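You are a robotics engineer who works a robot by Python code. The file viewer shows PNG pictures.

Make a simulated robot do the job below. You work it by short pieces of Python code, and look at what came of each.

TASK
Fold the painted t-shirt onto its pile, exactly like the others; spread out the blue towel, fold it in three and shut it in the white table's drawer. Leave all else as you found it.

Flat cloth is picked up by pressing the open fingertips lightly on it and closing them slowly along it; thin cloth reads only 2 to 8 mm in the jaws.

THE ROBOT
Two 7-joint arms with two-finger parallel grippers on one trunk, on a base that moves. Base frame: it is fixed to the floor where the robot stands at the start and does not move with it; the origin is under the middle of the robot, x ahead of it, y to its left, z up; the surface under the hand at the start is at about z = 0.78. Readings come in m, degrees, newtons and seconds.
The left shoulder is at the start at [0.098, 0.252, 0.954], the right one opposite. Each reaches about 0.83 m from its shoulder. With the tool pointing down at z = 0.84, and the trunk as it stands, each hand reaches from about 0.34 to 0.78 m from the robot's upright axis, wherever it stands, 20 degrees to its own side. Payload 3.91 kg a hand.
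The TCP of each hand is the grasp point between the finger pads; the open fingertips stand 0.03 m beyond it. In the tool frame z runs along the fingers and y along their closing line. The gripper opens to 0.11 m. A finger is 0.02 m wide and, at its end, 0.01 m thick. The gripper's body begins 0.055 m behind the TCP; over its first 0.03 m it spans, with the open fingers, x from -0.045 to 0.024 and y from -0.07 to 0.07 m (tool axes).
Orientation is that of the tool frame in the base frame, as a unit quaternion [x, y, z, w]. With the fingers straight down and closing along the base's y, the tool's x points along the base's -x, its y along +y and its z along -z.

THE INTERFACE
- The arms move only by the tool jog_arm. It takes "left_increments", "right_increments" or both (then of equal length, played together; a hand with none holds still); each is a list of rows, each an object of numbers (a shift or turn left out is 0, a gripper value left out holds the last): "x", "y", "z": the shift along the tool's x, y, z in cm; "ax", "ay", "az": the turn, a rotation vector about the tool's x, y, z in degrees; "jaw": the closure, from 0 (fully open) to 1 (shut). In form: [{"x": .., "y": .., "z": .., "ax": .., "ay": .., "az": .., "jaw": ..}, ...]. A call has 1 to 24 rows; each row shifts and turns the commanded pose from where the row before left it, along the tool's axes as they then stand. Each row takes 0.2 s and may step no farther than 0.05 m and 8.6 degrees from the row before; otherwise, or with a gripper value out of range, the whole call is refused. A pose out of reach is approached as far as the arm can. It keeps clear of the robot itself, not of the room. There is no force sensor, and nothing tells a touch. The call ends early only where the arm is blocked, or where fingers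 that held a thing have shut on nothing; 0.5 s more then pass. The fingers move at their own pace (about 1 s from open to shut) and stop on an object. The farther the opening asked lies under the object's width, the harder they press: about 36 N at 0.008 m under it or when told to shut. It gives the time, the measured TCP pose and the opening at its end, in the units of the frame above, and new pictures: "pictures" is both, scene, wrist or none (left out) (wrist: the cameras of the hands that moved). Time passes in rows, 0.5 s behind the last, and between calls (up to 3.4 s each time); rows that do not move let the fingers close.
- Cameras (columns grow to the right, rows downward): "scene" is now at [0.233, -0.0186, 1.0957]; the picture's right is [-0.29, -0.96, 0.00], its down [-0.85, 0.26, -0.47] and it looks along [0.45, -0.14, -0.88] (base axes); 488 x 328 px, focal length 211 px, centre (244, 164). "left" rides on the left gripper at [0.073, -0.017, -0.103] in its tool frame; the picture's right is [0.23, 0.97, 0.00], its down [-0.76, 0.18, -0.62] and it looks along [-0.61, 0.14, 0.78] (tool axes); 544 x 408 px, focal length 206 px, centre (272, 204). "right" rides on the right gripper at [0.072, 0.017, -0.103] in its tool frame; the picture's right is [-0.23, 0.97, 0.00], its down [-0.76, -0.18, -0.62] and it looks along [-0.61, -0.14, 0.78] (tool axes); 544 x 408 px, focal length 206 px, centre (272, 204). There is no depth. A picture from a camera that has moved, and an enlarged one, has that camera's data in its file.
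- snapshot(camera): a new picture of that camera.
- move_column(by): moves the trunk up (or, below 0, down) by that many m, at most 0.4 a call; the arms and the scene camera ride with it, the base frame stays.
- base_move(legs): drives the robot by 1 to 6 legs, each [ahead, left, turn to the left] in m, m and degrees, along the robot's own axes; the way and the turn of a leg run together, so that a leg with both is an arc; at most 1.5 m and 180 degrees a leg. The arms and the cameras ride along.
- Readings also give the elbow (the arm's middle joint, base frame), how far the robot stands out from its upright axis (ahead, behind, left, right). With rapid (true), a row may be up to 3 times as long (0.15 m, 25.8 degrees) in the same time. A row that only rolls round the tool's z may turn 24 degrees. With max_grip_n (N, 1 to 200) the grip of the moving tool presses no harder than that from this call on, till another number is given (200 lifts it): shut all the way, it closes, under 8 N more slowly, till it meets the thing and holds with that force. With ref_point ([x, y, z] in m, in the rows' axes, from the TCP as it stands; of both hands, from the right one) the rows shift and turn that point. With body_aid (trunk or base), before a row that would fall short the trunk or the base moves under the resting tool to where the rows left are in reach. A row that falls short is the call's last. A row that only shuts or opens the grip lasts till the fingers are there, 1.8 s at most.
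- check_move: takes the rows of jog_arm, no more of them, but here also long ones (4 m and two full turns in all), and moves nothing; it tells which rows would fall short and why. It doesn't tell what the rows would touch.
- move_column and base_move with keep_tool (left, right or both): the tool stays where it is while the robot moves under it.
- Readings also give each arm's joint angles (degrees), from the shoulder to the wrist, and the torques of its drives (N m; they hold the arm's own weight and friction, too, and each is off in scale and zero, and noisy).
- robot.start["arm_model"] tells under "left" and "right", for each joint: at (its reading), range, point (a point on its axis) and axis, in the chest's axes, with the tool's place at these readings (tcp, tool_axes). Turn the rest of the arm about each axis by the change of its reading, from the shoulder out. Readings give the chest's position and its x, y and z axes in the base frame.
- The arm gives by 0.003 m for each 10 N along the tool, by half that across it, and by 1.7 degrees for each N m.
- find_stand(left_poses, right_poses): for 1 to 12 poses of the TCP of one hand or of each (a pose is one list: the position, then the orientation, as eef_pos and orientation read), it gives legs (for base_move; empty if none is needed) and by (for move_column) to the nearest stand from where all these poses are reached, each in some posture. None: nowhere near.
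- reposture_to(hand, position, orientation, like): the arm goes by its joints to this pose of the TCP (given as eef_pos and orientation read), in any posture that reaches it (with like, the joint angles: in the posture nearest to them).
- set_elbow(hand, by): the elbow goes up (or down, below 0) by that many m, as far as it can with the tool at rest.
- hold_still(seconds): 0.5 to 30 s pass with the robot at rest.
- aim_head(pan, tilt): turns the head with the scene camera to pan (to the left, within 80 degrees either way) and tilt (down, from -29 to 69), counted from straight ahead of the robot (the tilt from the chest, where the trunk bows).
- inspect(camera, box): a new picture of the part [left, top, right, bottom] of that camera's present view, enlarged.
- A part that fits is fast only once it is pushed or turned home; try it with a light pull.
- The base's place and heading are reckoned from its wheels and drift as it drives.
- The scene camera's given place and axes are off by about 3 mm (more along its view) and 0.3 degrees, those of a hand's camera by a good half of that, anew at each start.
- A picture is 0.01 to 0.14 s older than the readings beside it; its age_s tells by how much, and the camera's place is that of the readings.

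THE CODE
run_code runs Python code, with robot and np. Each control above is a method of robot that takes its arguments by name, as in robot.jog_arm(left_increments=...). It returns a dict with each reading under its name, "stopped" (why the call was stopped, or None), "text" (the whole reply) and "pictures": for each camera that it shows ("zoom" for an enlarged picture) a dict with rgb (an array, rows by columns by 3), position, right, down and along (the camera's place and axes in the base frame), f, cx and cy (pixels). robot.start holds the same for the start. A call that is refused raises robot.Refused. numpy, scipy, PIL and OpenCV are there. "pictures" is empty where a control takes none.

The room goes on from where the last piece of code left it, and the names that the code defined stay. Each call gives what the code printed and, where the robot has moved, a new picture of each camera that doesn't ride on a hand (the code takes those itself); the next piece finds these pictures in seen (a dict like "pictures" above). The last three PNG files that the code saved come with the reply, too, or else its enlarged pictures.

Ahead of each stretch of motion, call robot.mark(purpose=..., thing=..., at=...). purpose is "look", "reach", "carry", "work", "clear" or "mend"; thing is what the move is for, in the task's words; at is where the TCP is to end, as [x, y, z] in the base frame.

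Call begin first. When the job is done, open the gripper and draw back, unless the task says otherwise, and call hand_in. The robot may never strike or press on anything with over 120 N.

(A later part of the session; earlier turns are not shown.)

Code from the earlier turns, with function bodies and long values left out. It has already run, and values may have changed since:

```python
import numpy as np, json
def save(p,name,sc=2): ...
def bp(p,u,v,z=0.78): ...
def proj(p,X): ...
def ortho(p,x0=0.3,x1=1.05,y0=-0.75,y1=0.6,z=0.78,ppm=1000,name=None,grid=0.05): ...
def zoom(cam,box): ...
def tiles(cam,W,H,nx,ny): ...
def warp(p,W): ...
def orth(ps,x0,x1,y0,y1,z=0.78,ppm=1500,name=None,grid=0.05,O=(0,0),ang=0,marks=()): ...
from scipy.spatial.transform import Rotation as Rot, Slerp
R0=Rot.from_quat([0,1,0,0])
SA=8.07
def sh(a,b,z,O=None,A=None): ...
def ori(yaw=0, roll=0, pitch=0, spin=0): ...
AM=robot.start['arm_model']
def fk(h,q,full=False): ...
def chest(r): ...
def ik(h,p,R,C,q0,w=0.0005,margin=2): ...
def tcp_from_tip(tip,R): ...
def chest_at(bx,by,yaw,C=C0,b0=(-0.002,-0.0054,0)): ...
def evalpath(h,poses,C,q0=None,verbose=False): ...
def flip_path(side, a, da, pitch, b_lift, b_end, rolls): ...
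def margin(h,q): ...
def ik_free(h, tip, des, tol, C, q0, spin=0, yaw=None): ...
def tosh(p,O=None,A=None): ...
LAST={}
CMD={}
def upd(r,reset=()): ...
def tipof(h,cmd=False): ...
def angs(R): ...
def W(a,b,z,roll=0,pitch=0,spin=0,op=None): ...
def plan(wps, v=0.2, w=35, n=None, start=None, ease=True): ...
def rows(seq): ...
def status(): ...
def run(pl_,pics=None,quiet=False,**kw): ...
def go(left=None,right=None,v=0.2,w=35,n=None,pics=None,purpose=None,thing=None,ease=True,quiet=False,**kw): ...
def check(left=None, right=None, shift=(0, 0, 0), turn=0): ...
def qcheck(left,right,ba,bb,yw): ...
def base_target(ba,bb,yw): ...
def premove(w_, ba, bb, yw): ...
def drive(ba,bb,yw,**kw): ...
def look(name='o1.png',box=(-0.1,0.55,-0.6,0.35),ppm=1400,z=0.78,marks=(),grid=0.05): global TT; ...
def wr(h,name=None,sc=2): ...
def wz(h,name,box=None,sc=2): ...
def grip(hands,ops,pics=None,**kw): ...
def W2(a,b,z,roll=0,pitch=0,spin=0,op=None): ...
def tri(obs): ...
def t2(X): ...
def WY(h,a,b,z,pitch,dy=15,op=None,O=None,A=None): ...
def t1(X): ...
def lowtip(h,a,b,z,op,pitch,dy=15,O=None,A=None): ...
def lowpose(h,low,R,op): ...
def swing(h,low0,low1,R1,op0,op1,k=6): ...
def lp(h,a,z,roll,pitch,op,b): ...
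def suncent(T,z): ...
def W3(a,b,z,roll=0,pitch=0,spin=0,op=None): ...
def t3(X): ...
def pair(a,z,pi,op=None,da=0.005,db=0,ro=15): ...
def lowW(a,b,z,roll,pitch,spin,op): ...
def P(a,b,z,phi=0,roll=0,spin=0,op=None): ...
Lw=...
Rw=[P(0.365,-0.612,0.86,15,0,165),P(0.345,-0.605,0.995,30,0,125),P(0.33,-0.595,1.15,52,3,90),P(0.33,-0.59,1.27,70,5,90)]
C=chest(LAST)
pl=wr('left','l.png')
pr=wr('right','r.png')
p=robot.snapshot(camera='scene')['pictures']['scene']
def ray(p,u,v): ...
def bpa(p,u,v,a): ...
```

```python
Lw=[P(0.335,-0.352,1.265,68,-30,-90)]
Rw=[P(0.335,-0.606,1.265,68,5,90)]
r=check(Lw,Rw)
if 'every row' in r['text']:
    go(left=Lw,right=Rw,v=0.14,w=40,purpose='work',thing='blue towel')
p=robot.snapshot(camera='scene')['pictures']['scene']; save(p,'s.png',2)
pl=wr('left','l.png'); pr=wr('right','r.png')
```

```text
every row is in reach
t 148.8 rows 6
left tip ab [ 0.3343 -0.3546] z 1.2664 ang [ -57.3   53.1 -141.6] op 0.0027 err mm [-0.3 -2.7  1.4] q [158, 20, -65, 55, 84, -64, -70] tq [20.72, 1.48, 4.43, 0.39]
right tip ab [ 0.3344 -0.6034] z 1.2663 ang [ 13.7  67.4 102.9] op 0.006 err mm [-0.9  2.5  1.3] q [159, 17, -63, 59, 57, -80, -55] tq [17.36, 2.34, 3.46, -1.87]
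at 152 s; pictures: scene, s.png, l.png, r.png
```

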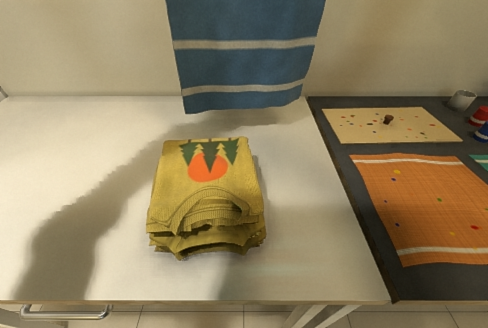

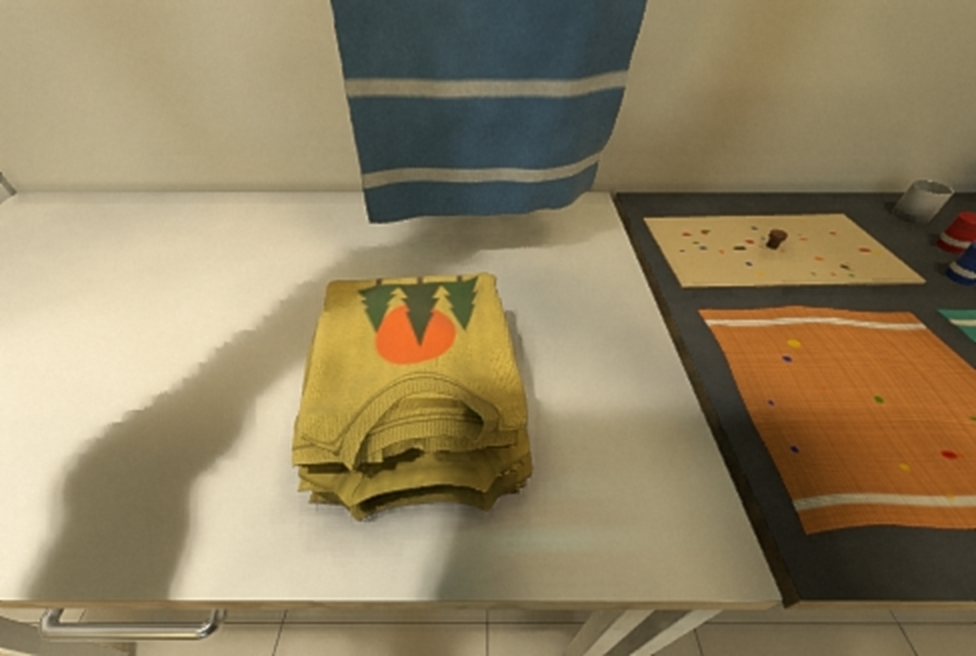

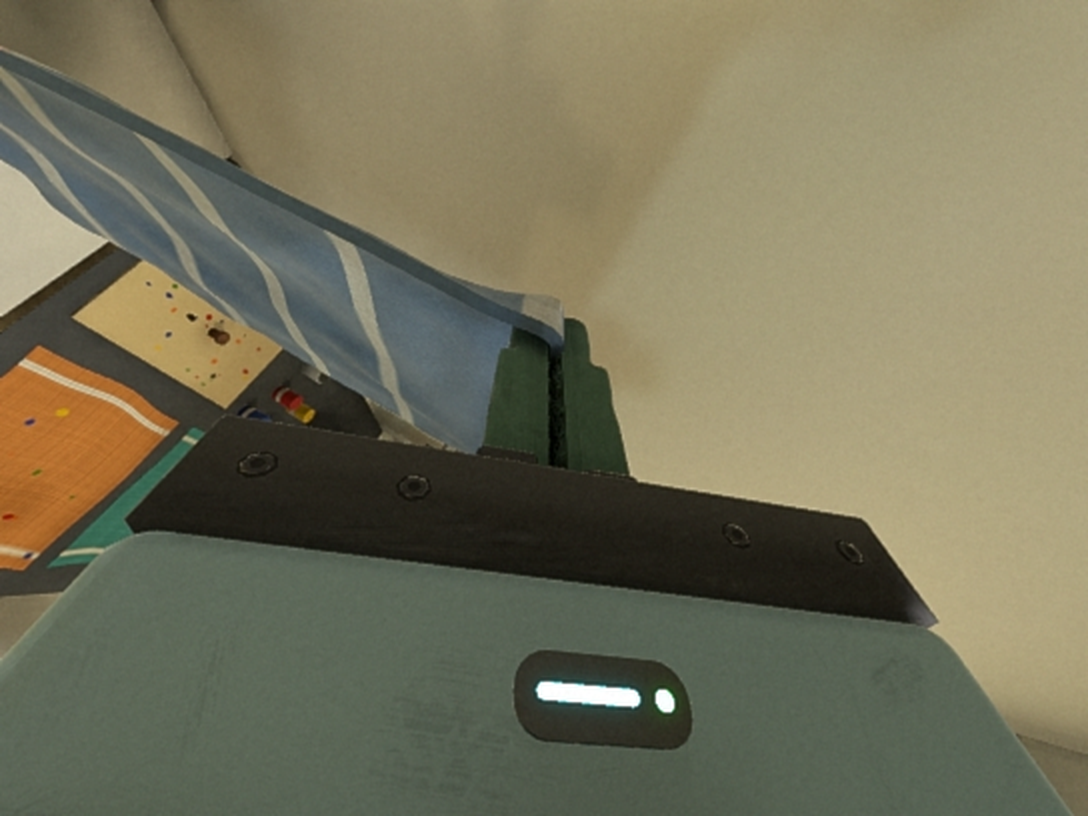

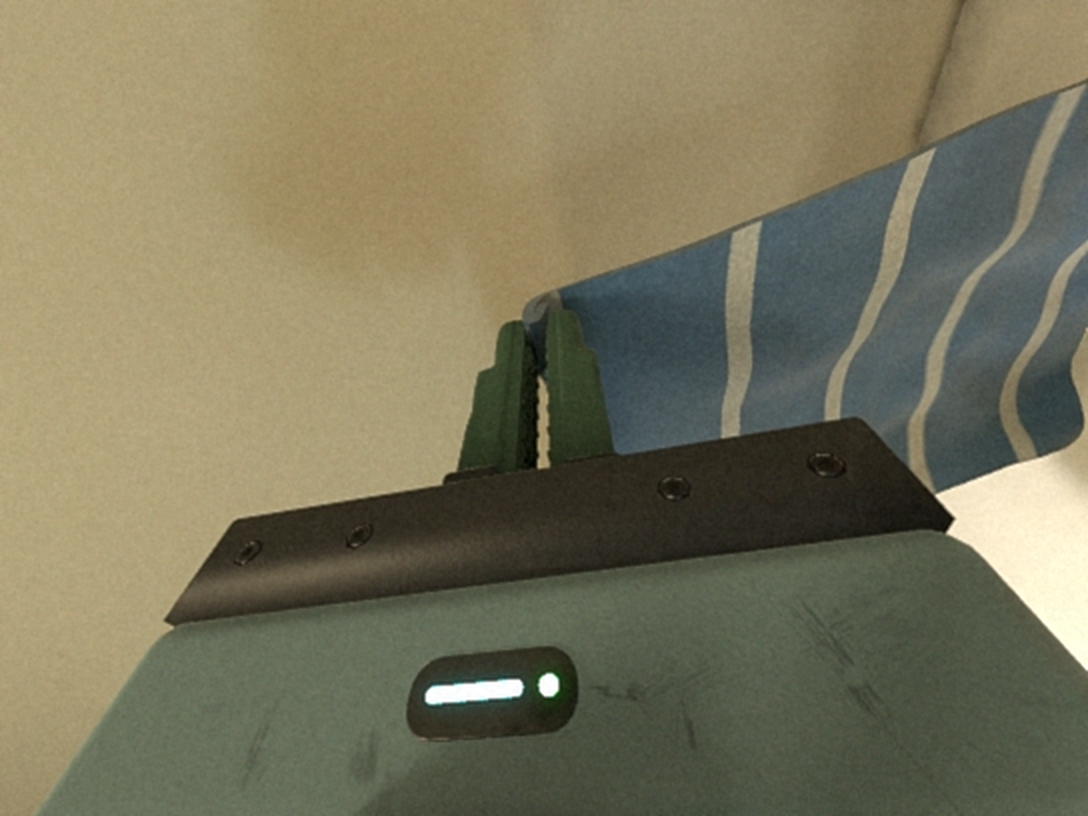

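```python
p=robot.snapshot(camera='scene')['pictures']['scene']
for nm,(u,v) in dict(bl=(370,222),bm=(480,212),br=(590,190),s5=(480,177),s4=(480,88),s4l=(346,88),s4r=(627,78)).items():
    print(nm,bpa(p,u/2,v/2,0.34),bpa(p,u/2,v/2,0.36))
robot.mark(purpose='carry',thing='blue towel',at=[round(float(x),3) for x in sh(0.345,0.125,1.27)])
r=drive(-0.372,0.02,0)
p=robot.snapshot(camera='scene')['pictures']['scene']; save(p,'s.png',2)
```

```text
bl [ 0.34  -0.304  0.83 ] [ 0.36  -0.298  0.818]
bm [ 0.34  -0.446  0.844] [ 0.36  -0.445  0.833]
br [ 0.34  -0.579  0.874] [ 0.36  -0.584  0.864]
s5 [ 0.34  -0.446  0.89 ] [ 0.36  -0.446  0.881]
s4 [ 0.34  -0.448  0.985] [ 0.36  -0.447  0.979]
s4l [ 0.34  -0.311  0.985] [ 0.36  -0.304  0.979]
s4r [ 0.34  -0.595  0.994] [ 0.36  -0.601  0.989]
leg [ 0.024  0.478 -0.33 ] None [0.098, 0.032, 8.3] [-0.368  0.016] [0.74, 0.32, 0.42, 0.41]
left tip ab [0.3569 0.1169] z 1.2656 ang [ -57.6   52.9 -141.7] op 0.0027 err mm [0. 0. 0.] q [158, 21, -65, 56, 84, -64, -70] tq [20.1, 1.47, 3.91, -0.03]
right tip ab [ 0.3563 -0.132 ] z 1.2661 ang [ 13.   67.5 102.2] op 0.006 err mm [0. 0. 0.] q [159, 17, -63, 59, 57, -80, -55] tq [17.2, 2.39, 3.24, -1.81]
at 159 s; pictures: scene, s.png
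```

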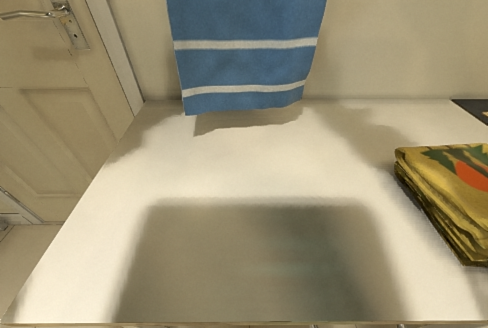

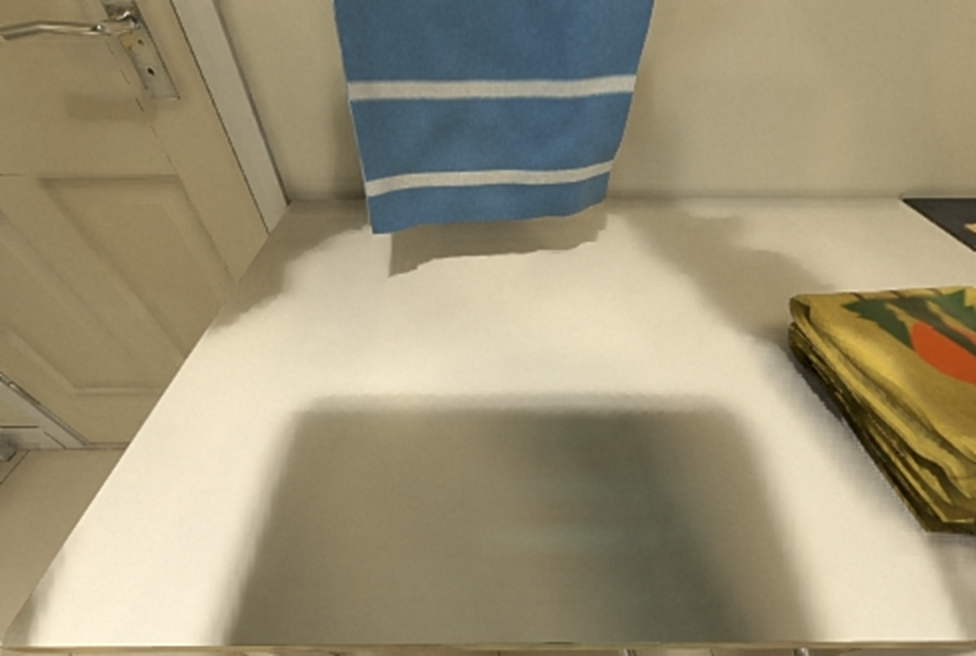

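```python
def pair(a,z,phi,da=0.0,rl=-30,rr=5,bc=0.016,d=0.243,op=None):
    return P(a+da,bc+d/2,z,phi,rl,-90,op),P(a,bc-d/2,z,phi,rr,90,op)
ws=[pair(0.415,1.235,68,0.0,bc=0.008),pair(0.415,1.205,66,0.0,bc=0.012),pair(0.37,1.168,63,0.003),pair(0.285,1.075,58,0.006),pair(0.185,0.975,52,0.009)]
Lw=[w[0] for w in ws]; Rw=[w[1] for w in ws]
C=chest(LAST)
for h,l in(('left',Lw),('right',Rw)):
    o=evalpath(h,[(tcp_from_tip(t,R),R) for t,R,_ in l],C,np.array(LAST[h+'_joint angles']),True)
r=check(Lw,Rw)
```

```text
left [0.831 0.265 1.245] [155.  15. -64.  41.  86. -60. -81.] 0.0 0.0 [0.44 0.39 1.11]
left [0.831 0.269 1.216] [152.  19. -65.  48.  85. -59. -77.] 0.0 0.0 [0.44 0.41 1.09]
left [0.79  0.268 1.18 ] [148.  29. -66.  69.  83. -61. -64.] 0.0 0.0 [0.42 0.47 1.07]
left [0.71  0.256 1.089] [141.  43. -68. 100.  77. -62. -44.] 0.0 0.0 [0.38 0.53 1.02]
left [0.615 0.243 0.991] [135.  54. -69. 126.  72. -63. -26.] 0.0 0.0 [0.34 0.57 0.99]
right [0.864 0.007 1.246] [156.  10. -65.  45.  55. -71. -59.] 0.0 0.0 [ 0.52 -0.2   1.12]
right [0.864 0.011 1.217] [153.  12. -66.  51.  55. -72. -56.] 0.0 0.0 [ 0.53 -0.21  1.1 ]
right [0.82  0.009 1.182] [150.  19. -66.  71.  55. -80. -46.] 0.0 0.0 [ 0.53 -0.25  1.08]
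right [ 0.737 -0.003  1.091] [143.  30. -66. 101.  57. -91. -29.] 0.0 0.0 [ 0.53 -0.31  1.04]
right [ 0.64  -0.017  0.993] [137.  37. -68. 126.  60. -99. -11.] 0.0 0.0 [ 0.53 -0.34  1.01]
every row is in reach
at 160 s; pictures: scene
```

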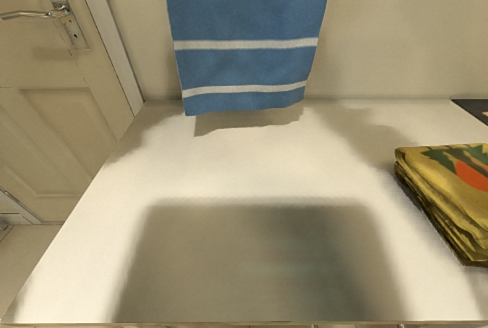

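```python
go(left=Lw,right=Rw,v=0.14,w=40,purpose='work',thing='blue towel')
p=robot.snapshot(camera='scene')['pictures']['scene']; save(p,'s.png',2)
pl=wr('left','l.png'); pr=wr('right','r.png')
```

```text
t 163.8 rows 17
left tip ab [0.1932 0.1373] z 0.9754 ang [ -43.6   43.3 -123. ] op 0.0027 err mm [-0.8 -0.3  0.4] q [134, 54, -69, 126, 71, -63, -26] tq [15.67, -1.96, 6.58, -0.24]
right tip ab [ 0.1845 -0.1061] z 0.9749 ang [ 8.3 51.9 96.3] op 0.006 err mm [-0.4 -0.6 -0.1] q [135, 37, -66, 127, 59, -100, -12] tq [14.15, -0.12, 4.64, -2.82]
at 165 s; pictures: scene, s.png, l.png, r.png
```

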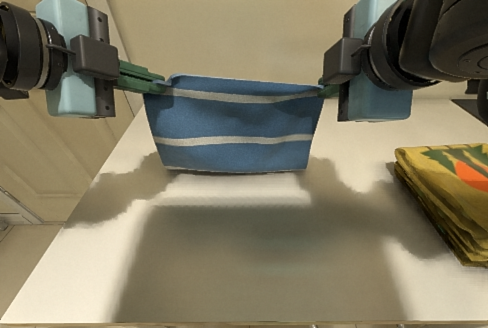

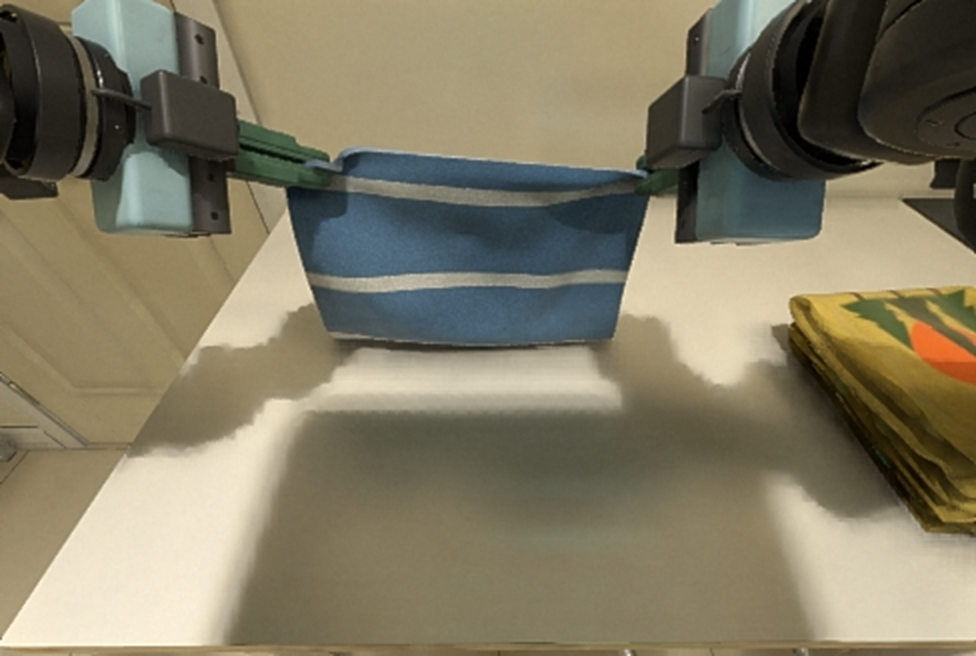

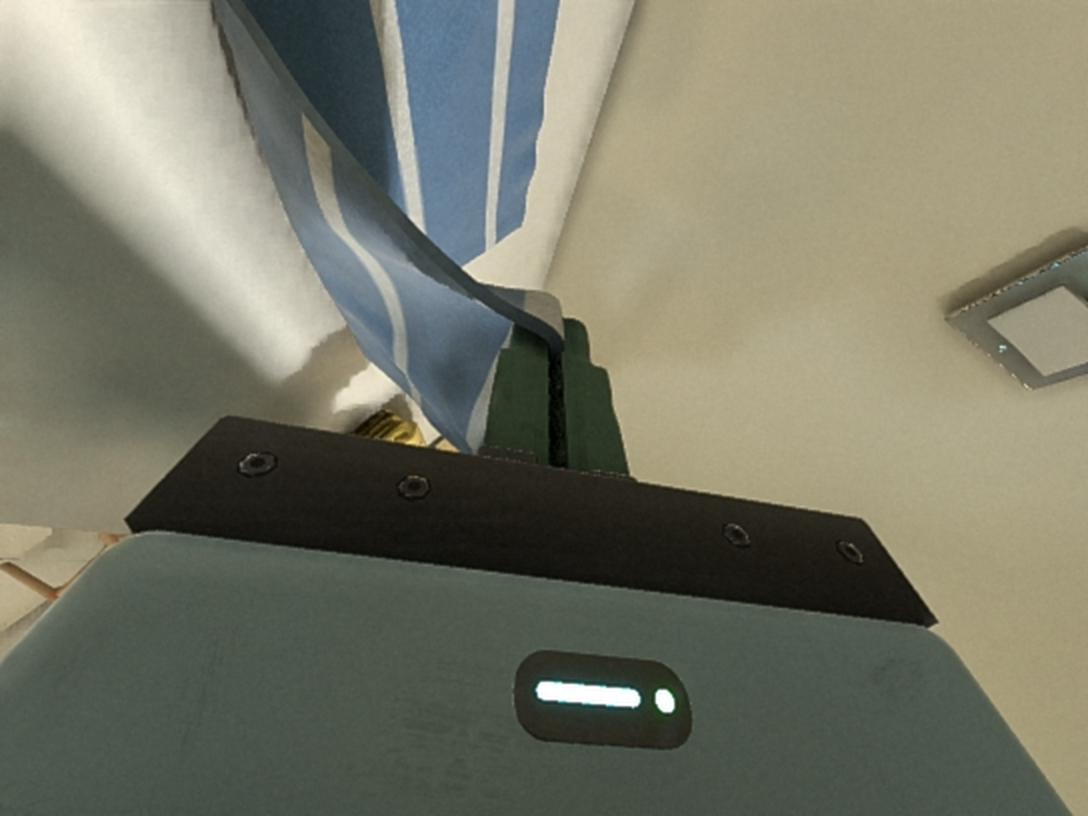

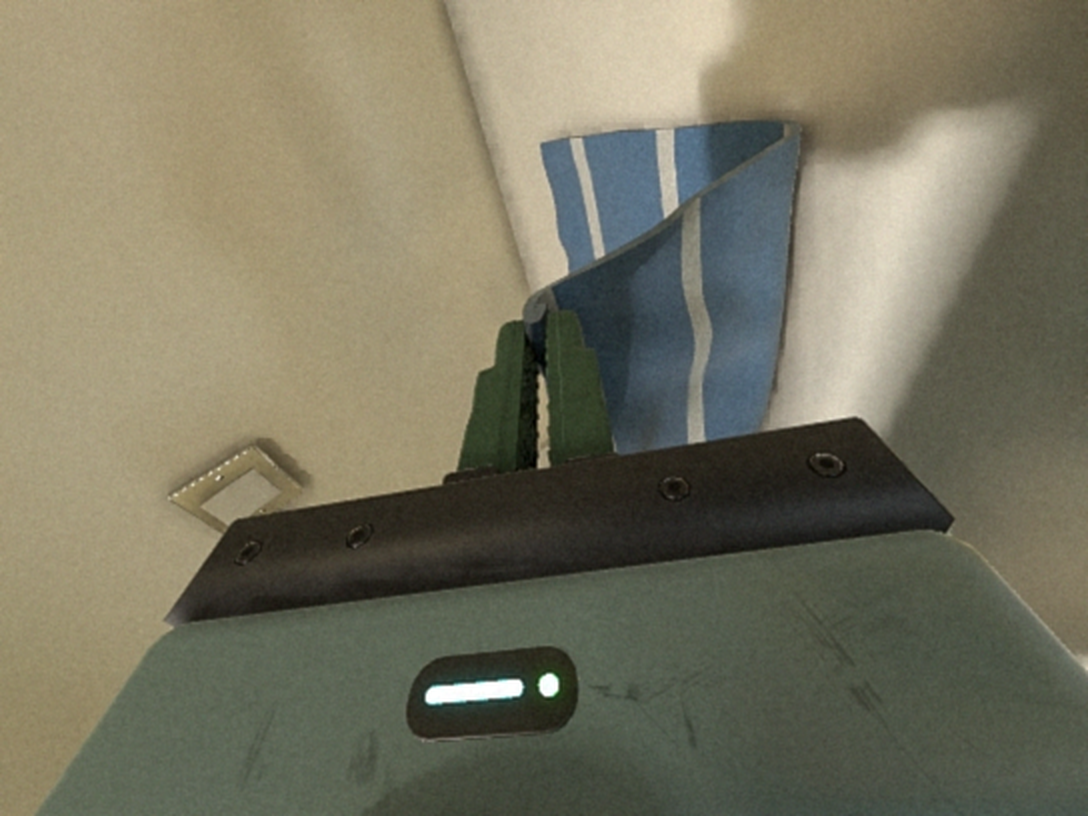

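```python
def ab(p,u,v,z=0.783,sc=2): return tosh(bp(p,u/sc,v/sc,z)).round(3)
print('far right',ab(pr,541,143),'stripe5',ab(pr,577,138),'stripe4',ab(pr,665,130),'far edge',ab(pr,568,272),' left cam: far right',ab(pl,523,226),'far edge',ab(pl,558,0))
ws=[pair(0.09,0.885,50,0.011),pair(0.02,0.825,52,0.012),pair(-0.025,0.794,55,0.012),pair(-0.07,0.80,58,0.012)]
Lw=[w[0] for w in ws]; Rw=[w[1] for w in ws]
for ba in(-0.52,-0.56,-0.6):
    print(ba,qcheck(Lw,Rw,ba,0.016,0))
```

```text
far right [ 0.425 -0.107] stripe5 [ 0.375 -0.111] stripe4 [ 0.286 -0.116] far edge [0.424 0.018]  left cam: far right [ 0.428 -0.117] far edge [0.416 0.101]
-0.52 left hand would fall short: row 4 (row 4: joint 4 at its end (1 is at the shoulder); short by 0.045 m and 3.0 degrees; the last pose is in reach with the trunk moved by 0.1 m; with body_aid the robot looks for a place from which the rows are in reach)
right hand would fall short: row 3, 4 (row 3: joint 4 at its end (1 is at the shoulder); short by 0.01 m and 1.0 degrees; the last pose is in reach with the trunk moved by 0.1 m; with body_aid the robot looks for a place from which the rows are in reach)
-0.56 left hand would fall short: row 4 (row 4: joint 4 at its end (1 is at the shoulder); short by 0.008 m and 1.0 degrees; the last pose is in reach with the trunk moved by 0.05 m; with body_aid the robot looks for a place from which the rows are in reach)
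right hand would fall short: row 4 (row 4: joint 4 at its end (1 is at the shoulder); short by 0.018 m and 1.0 degrees; the last pose is in reach with the trunk moved by 0.05 m; with body_aid the robot looks for a place from which the rows are in reach)
-0.6 every row is in reach
at 165 s; pictures: scene
```

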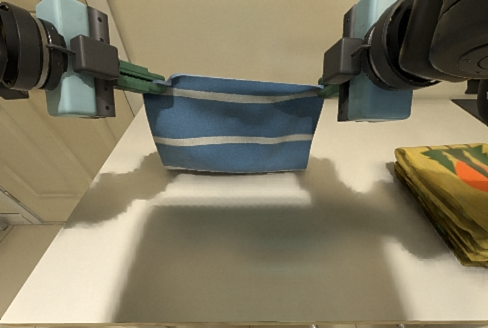

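```python
robot.mark(purpose='work',thing='blue towel',at=[round(float(x),3) for x in CMD['left'][0]])
r=drive(-0.60,0.016,0,keep_tool='both')
ws=[pair(0.10,0.893,50,0.010),pair(0.03,0.832,52,0.010),pair(-0.012,0.80,55,0.010)]
Lw=[w[0] for w in ws]; Rw=[w[1] for w in ws]
r=check(Lw,Rw)
if 'every row' in r['text']:
    go(left=Lw,right=Rw,v=0.13,w=40,purpose='work',thing='blue towel')
p=robot.snapshot(camera='scene')['pictures']['scene']; save(p,'s.png',2)
pl=wr('left','l.png'); pr=wr('right','r.png')
```

```text
leg [-0.232  0.    -0.23 ] None [-0.1328, -0.0046, 7.6] [-0.602  0.012] [0.81, 0.32, 0.47, 0.42]
left tip ab [0.1975 0.1342] z 0.9749 ang [ -43.5   42.9 -122.7] op 0.0027 err mm [0. 0. 0.] q [133, 30, -72, 68, 84, -52, -66] tq [23.24, -0.46, 7.07, 2.02]
right tip ab [ 0.1888 -0.1081] z 0.9746 ang [ 7.8 51.8 95.8] op 0.006 err mm [0. 0. 0.] q [135, 21, -72, 73, 53, -73, -41] tq [20.03, 0.34, 5.12, -0.4]
every row is in reach
t 173.4 rows 12
left tip ab [-0.0022  0.1374] z 0.7996 ang [ -45.4   45.2 -125.6] op 0.0027 err mm [-0.2 -0.2 -0.4] q [109, 56, -76, 126, 39, -47, -21] tq [16.28, 1.78, 7.32, 3.0]
right tip ab [-0.0123 -0.105 ] z 0.8004 ang [ 9.2 54.7 97.3] op 0.006 err mm [-0.4  0.4  0.4] q [116, 40, -82, 129, 28, -86, -6] tq [14.04, 1.03, 5.12, 0.95]
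at 174 s; pictures: scene, s.png, l.png, r.png
```

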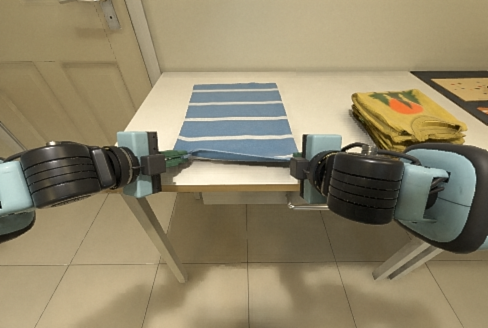

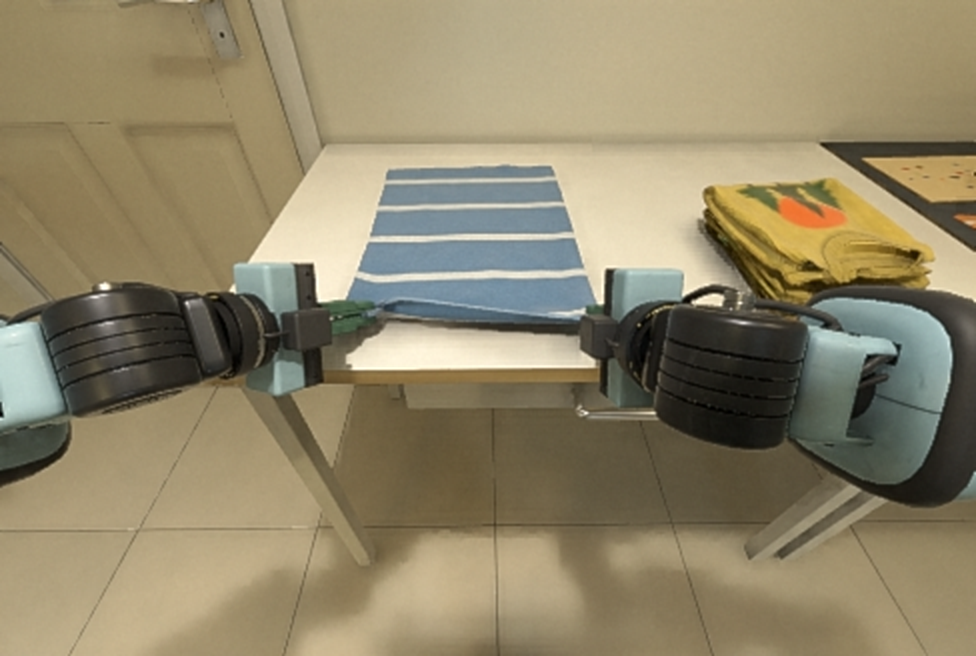

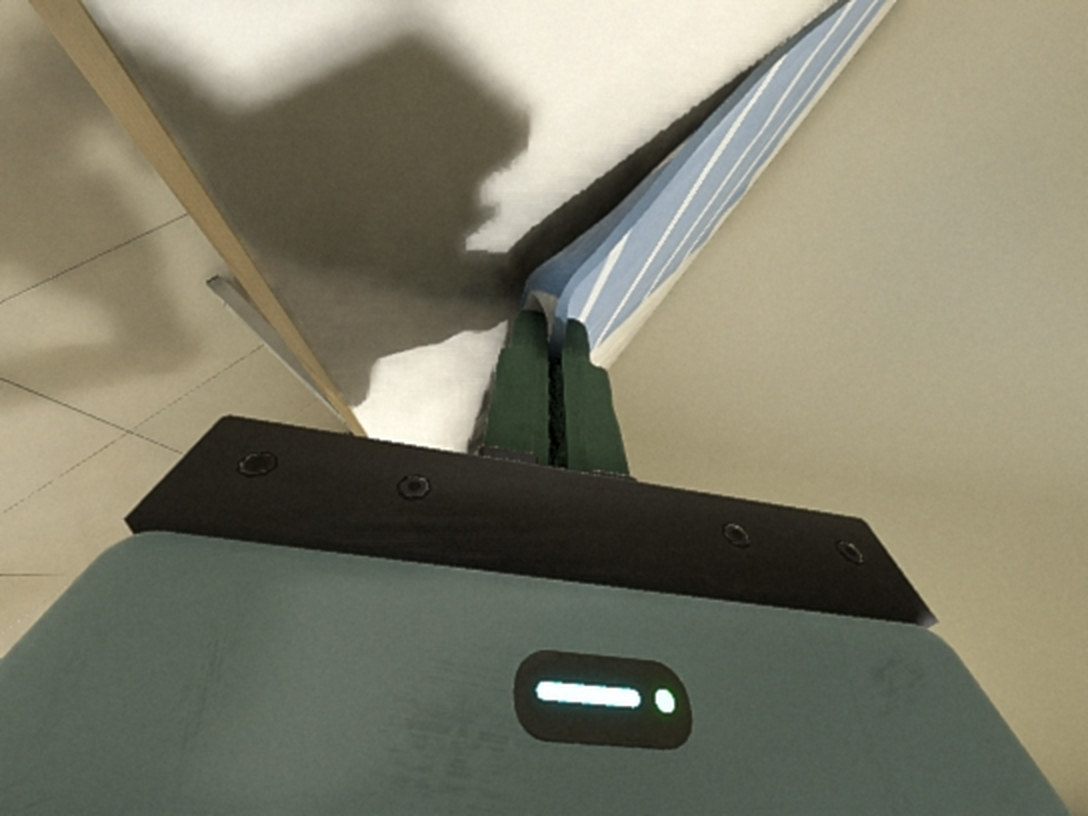

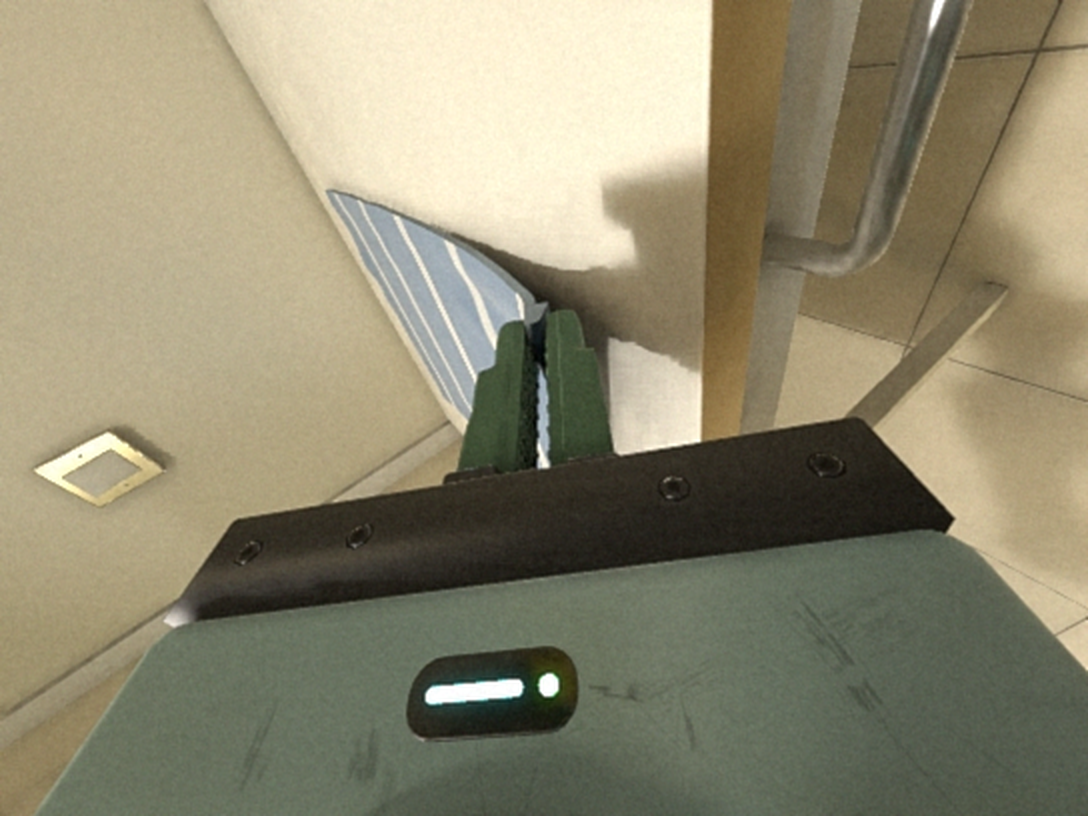

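```python
o=look('o1.png',box=(-0.12,0.52,-0.3,0.35),ppm=1500,z=0.783)
z=zoom('scene',[150,125,330,200]); save(z,'z.png',2)
```

```text
at 174 s; pictures: o1.png, z.png
```

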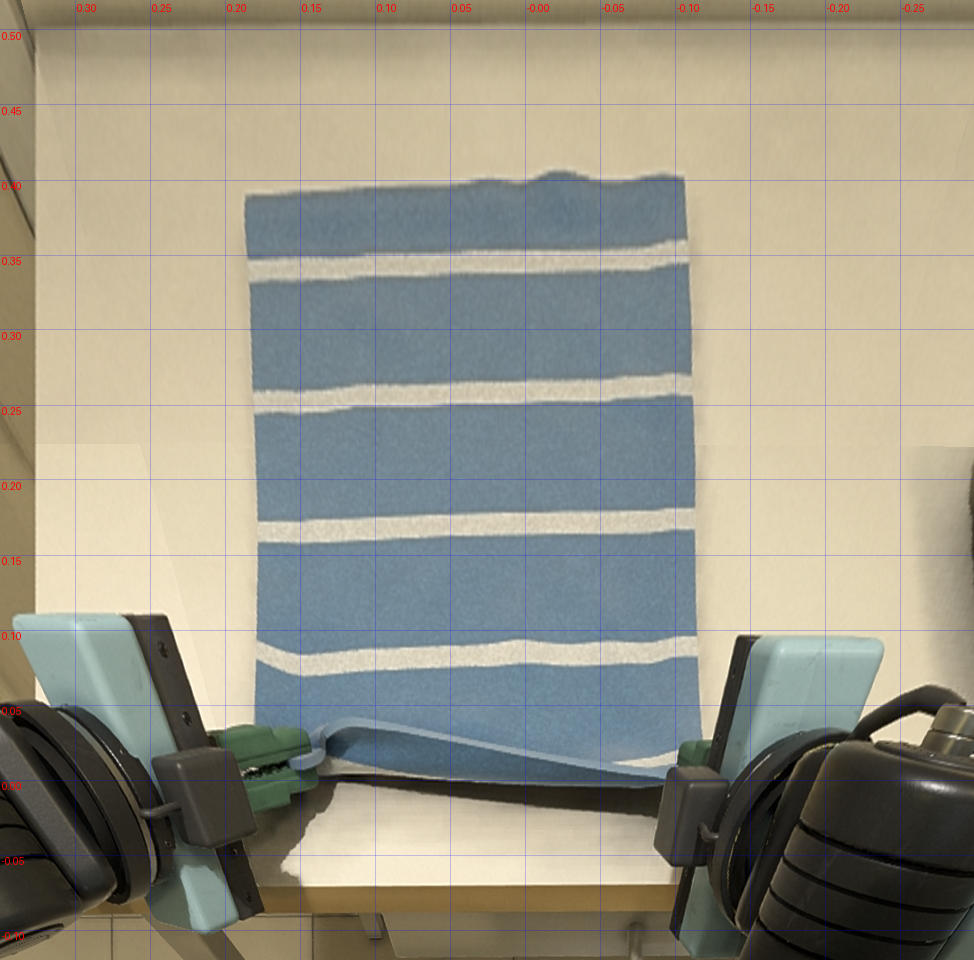

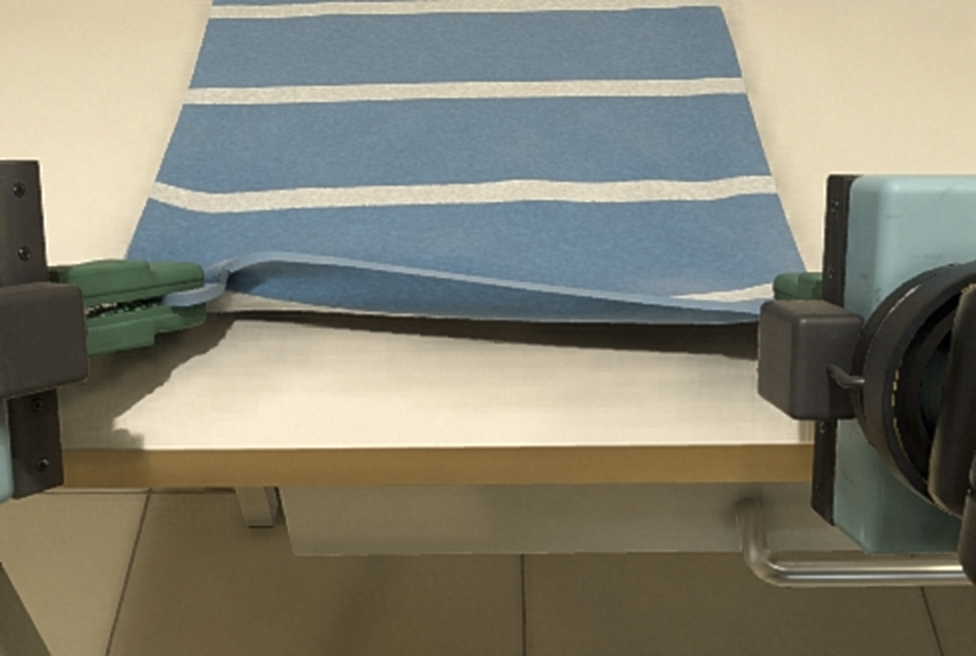

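```python
Lw=[P(-0.008,0.139,0.802,57,-30,-90,0.026),P(-0.028,0.178,0.803,55,-30,-90,0.03),P(-0.035,0.205,0.83,45,-28,-90,0.036)]
Rw=[P(-0.016,-0.106,0.802,56,5,90,0.026),P(-0.036,-0.135,0.803,55,8,90,0.03),P(-0.04,-0.155,0.83,45,10,90,0.036)]
r=check(Lw,Rw)
if 'every row' in r['text']:
    go(left=Lw,right=Rw,v=0.07,w=30,purpose='clear',thing='blue towel')
o=look('o1.png',box=(-0.12,0.52,-0.3,0.35),ppm=1500,z=0.783)
z=zoom('scene',[150,125,330,200]); save(z,'z.png',2)
```

```text
every row is in reach
t 175.9 rows 9
left tip ab [-0.0352  0.2053] z 0.8304 ang [ -37.1   38.6 -115.2] op 0.0367 err mm [-0.3  0.3  0.4] q [119, 68, -76, 129, 66, -50, -33] tq [14.02, 0.29, 7.09, 1.65]
right tip ab [-0.0404 -0.1551] z 0.8298 ang [ 13.9  44.1 100. ] op 0.0366 err mm [-0.4 -0.2 -0.2] q [120, 52, -74, 133, 51, -80, -15] tq [12.62, 0.46, 5.02, -0.2]
at 176 s; pictures: scene, o1.png, z.png
```

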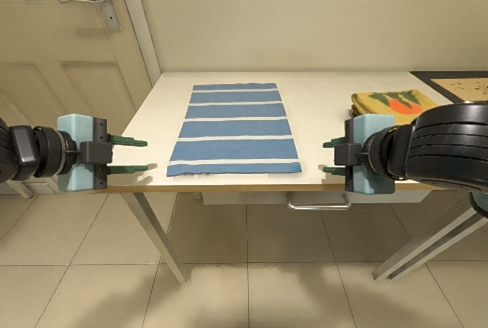

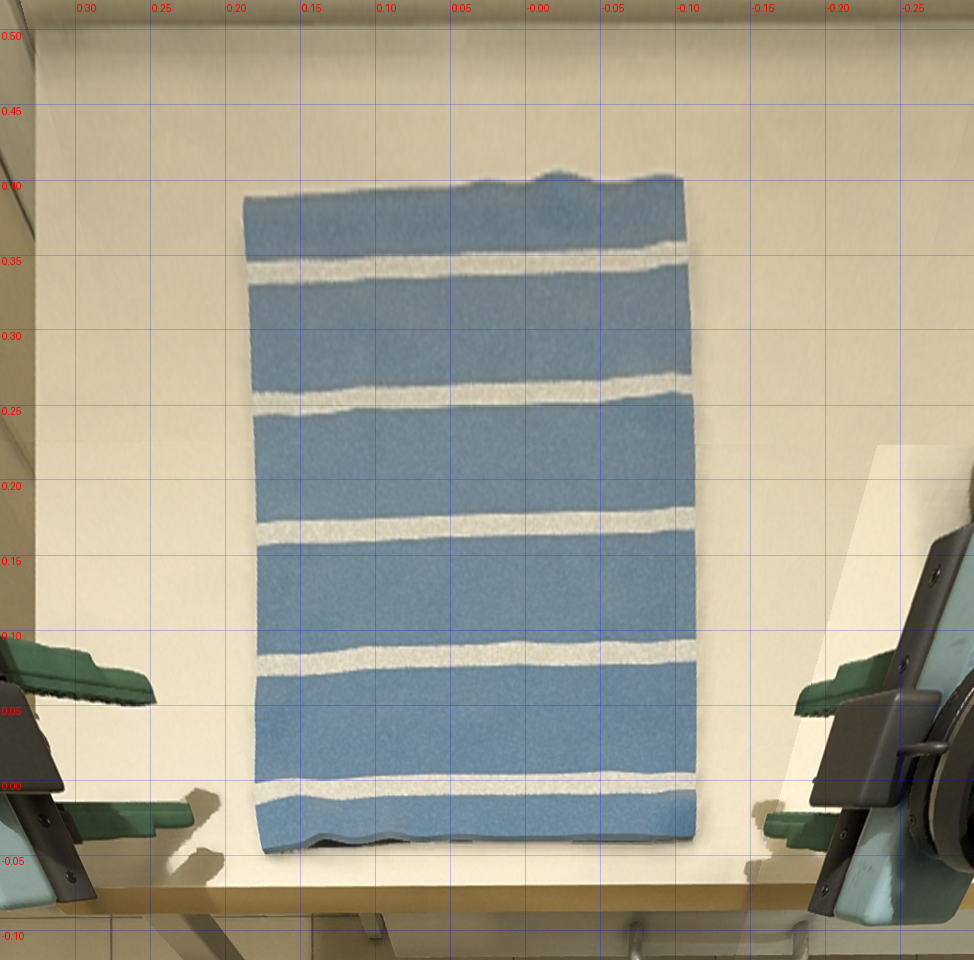

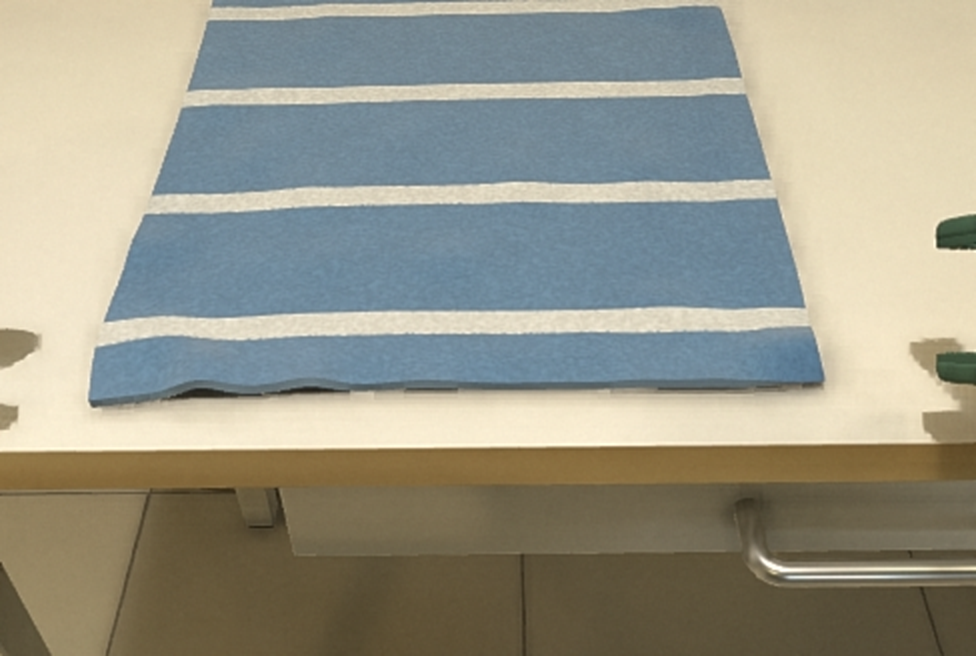

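```python
Lw=[P(-0.035,0.172,0.828,18,-14,-90,0.038),P(-0.034,0.157,0.796,6,-4,-90,0.038)]
Rw=[P(-0.032,-0.112,0.828,18,6,90,0.038),P(-0.027,-0.093,0.796,6,4,90,0.038)]
r=check(Lw,Rw)
if 'every row' in r['text']:
    go(left=Lw,right=Rw,v=0.1,w=36,purpose='reach',thing='blue towel')
pl=wz('left','l.png',[150,70,400,255]); pr=wz('right','r.png',[150,70,400,255])
```

```text
every row is in reach
t 178.0 rows 8
left tip ab [-0.0344  0.1576] z 0.7957 ang [ -3.9   5.9 -90.6] op 0.0367 err mm [-0.5  0.6 -0.3] q [131, 36, -83, 101, 90, -92, -25] tq [19.81, -2.05, 7.54, 1.88]
right tip ab [-0.0274 -0.093 ] z 0.7960 ang [ 4.   5.6 90.6] op 0.0366 err mm [-0.4 -0.   0. ] q [125, 28, -76, 96, 85, -97, -24] tq [17.89, 0.07, 5.65, 0.03]
at 178 s; pictures: scene, l.png, r.png
```

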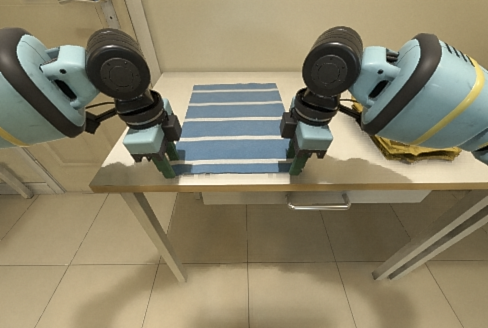

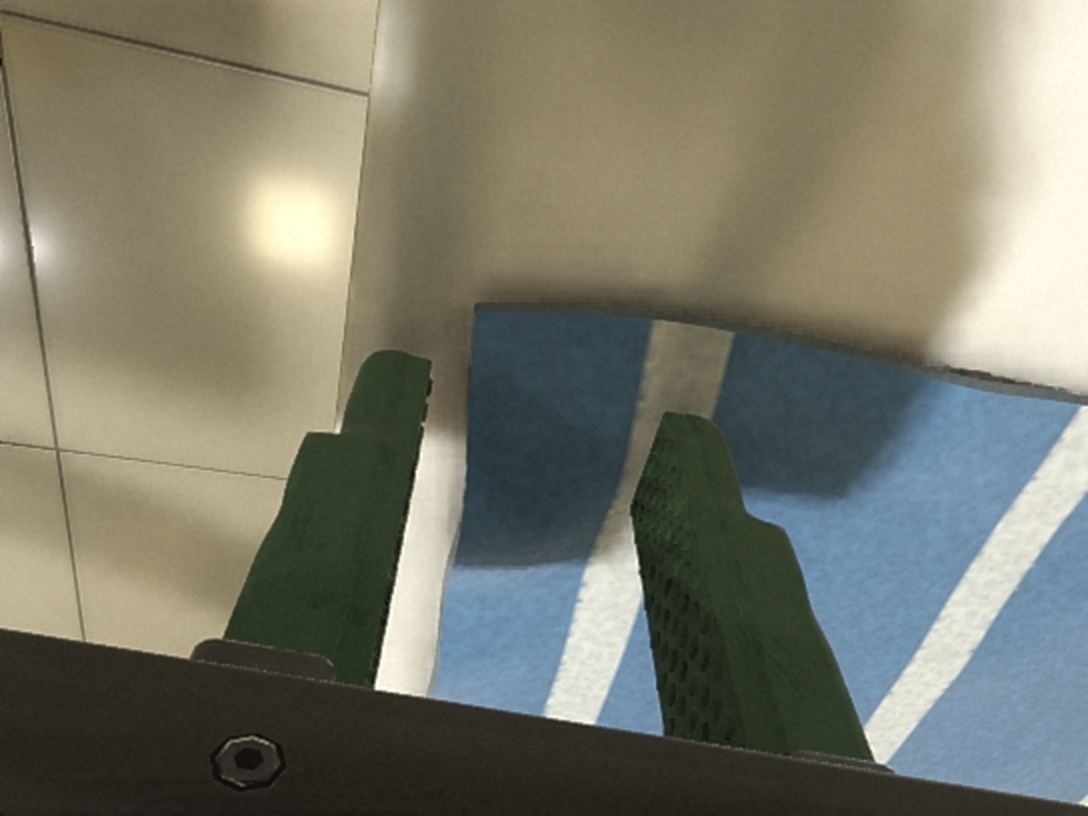

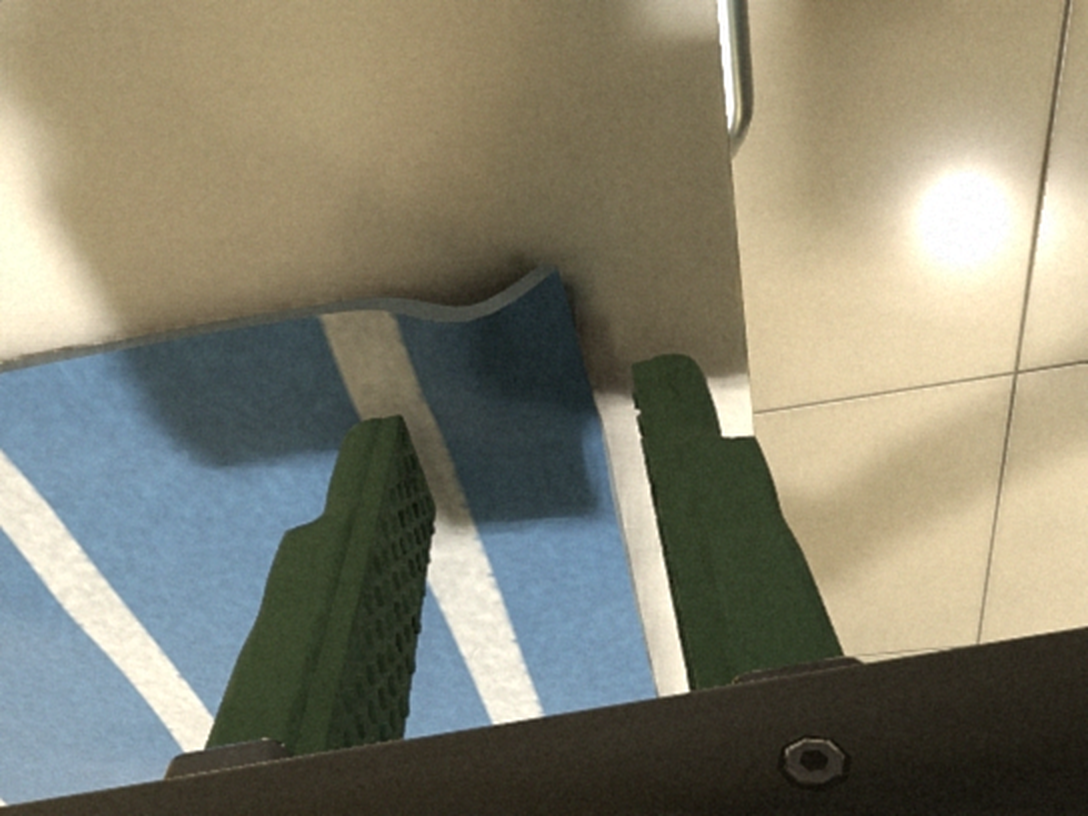

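```python
go(left=[P(-0.034,0.157,0.7805,5,-4,-90,0.038)],right=[P(-0.027,-0.093,0.7805,5,4,90,0.038)],n=2,ease=False,purpose='reach',thing='blue towel')
```

```text
t 178.7 rows 2
left tip ab [-0.0337  0.1572] z 0.7821 ang [ -4.    5.2 -90.5] op 0.0366 err mm [0.3 0.3 1.6] q [130, 36, -84, 100, 90, -90, -26] tq [17.83, -2.12, 5.79, 2.19]
right tip ab [-0.0276 -0.0929] z 0.7815 ang [ 4.   5.1 90.6] op 0.0367 err mm [-0.6 -0.   1. ] q [124, 28, -76, 96, 84, -96, -25] tq [16.52, 0.35, 5.05, -0.2]
at 179 s; pictures: scene
```

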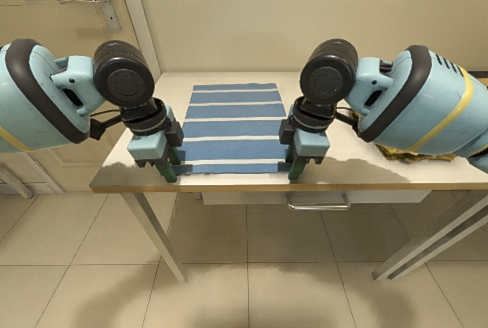

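```python
go(left=[P(-0.019,0.157,0.7795,4,-4,-90,0.0)],right=[P(-0.012,-0.093,0.779,4,4,90,0.0)],n=7,ease=False,purpose='reach',thing='blue towel')
pl=wz('left','l.png',[150,70,400,255]); pr=wz('right','r.png',[150,70,400,255])
```

```text
t 180.4 rows 7
left tip ab [-0.0198  0.1568] z 0.7820 ang [ -4.    4.3 -90.5] op 0.0071 err mm [-0.8 -0.3  2.5] q [130, 34, -84, 96, 90, -91, -28] tq [18.14, -1.51, 6.0, 0.98]
right tip ab [-0.0138 -0.0921] z 0.7820 ang [ 3.9  4.2 90.3] op 0.0051 err mm [-1.9  0.6  3. ] q [124, 26, -76, 91, 84, -97, -27] tq [16.1, -0.18, 4.27, -0.67]
at 180 s; pictures: scene, l.png, r.png
```

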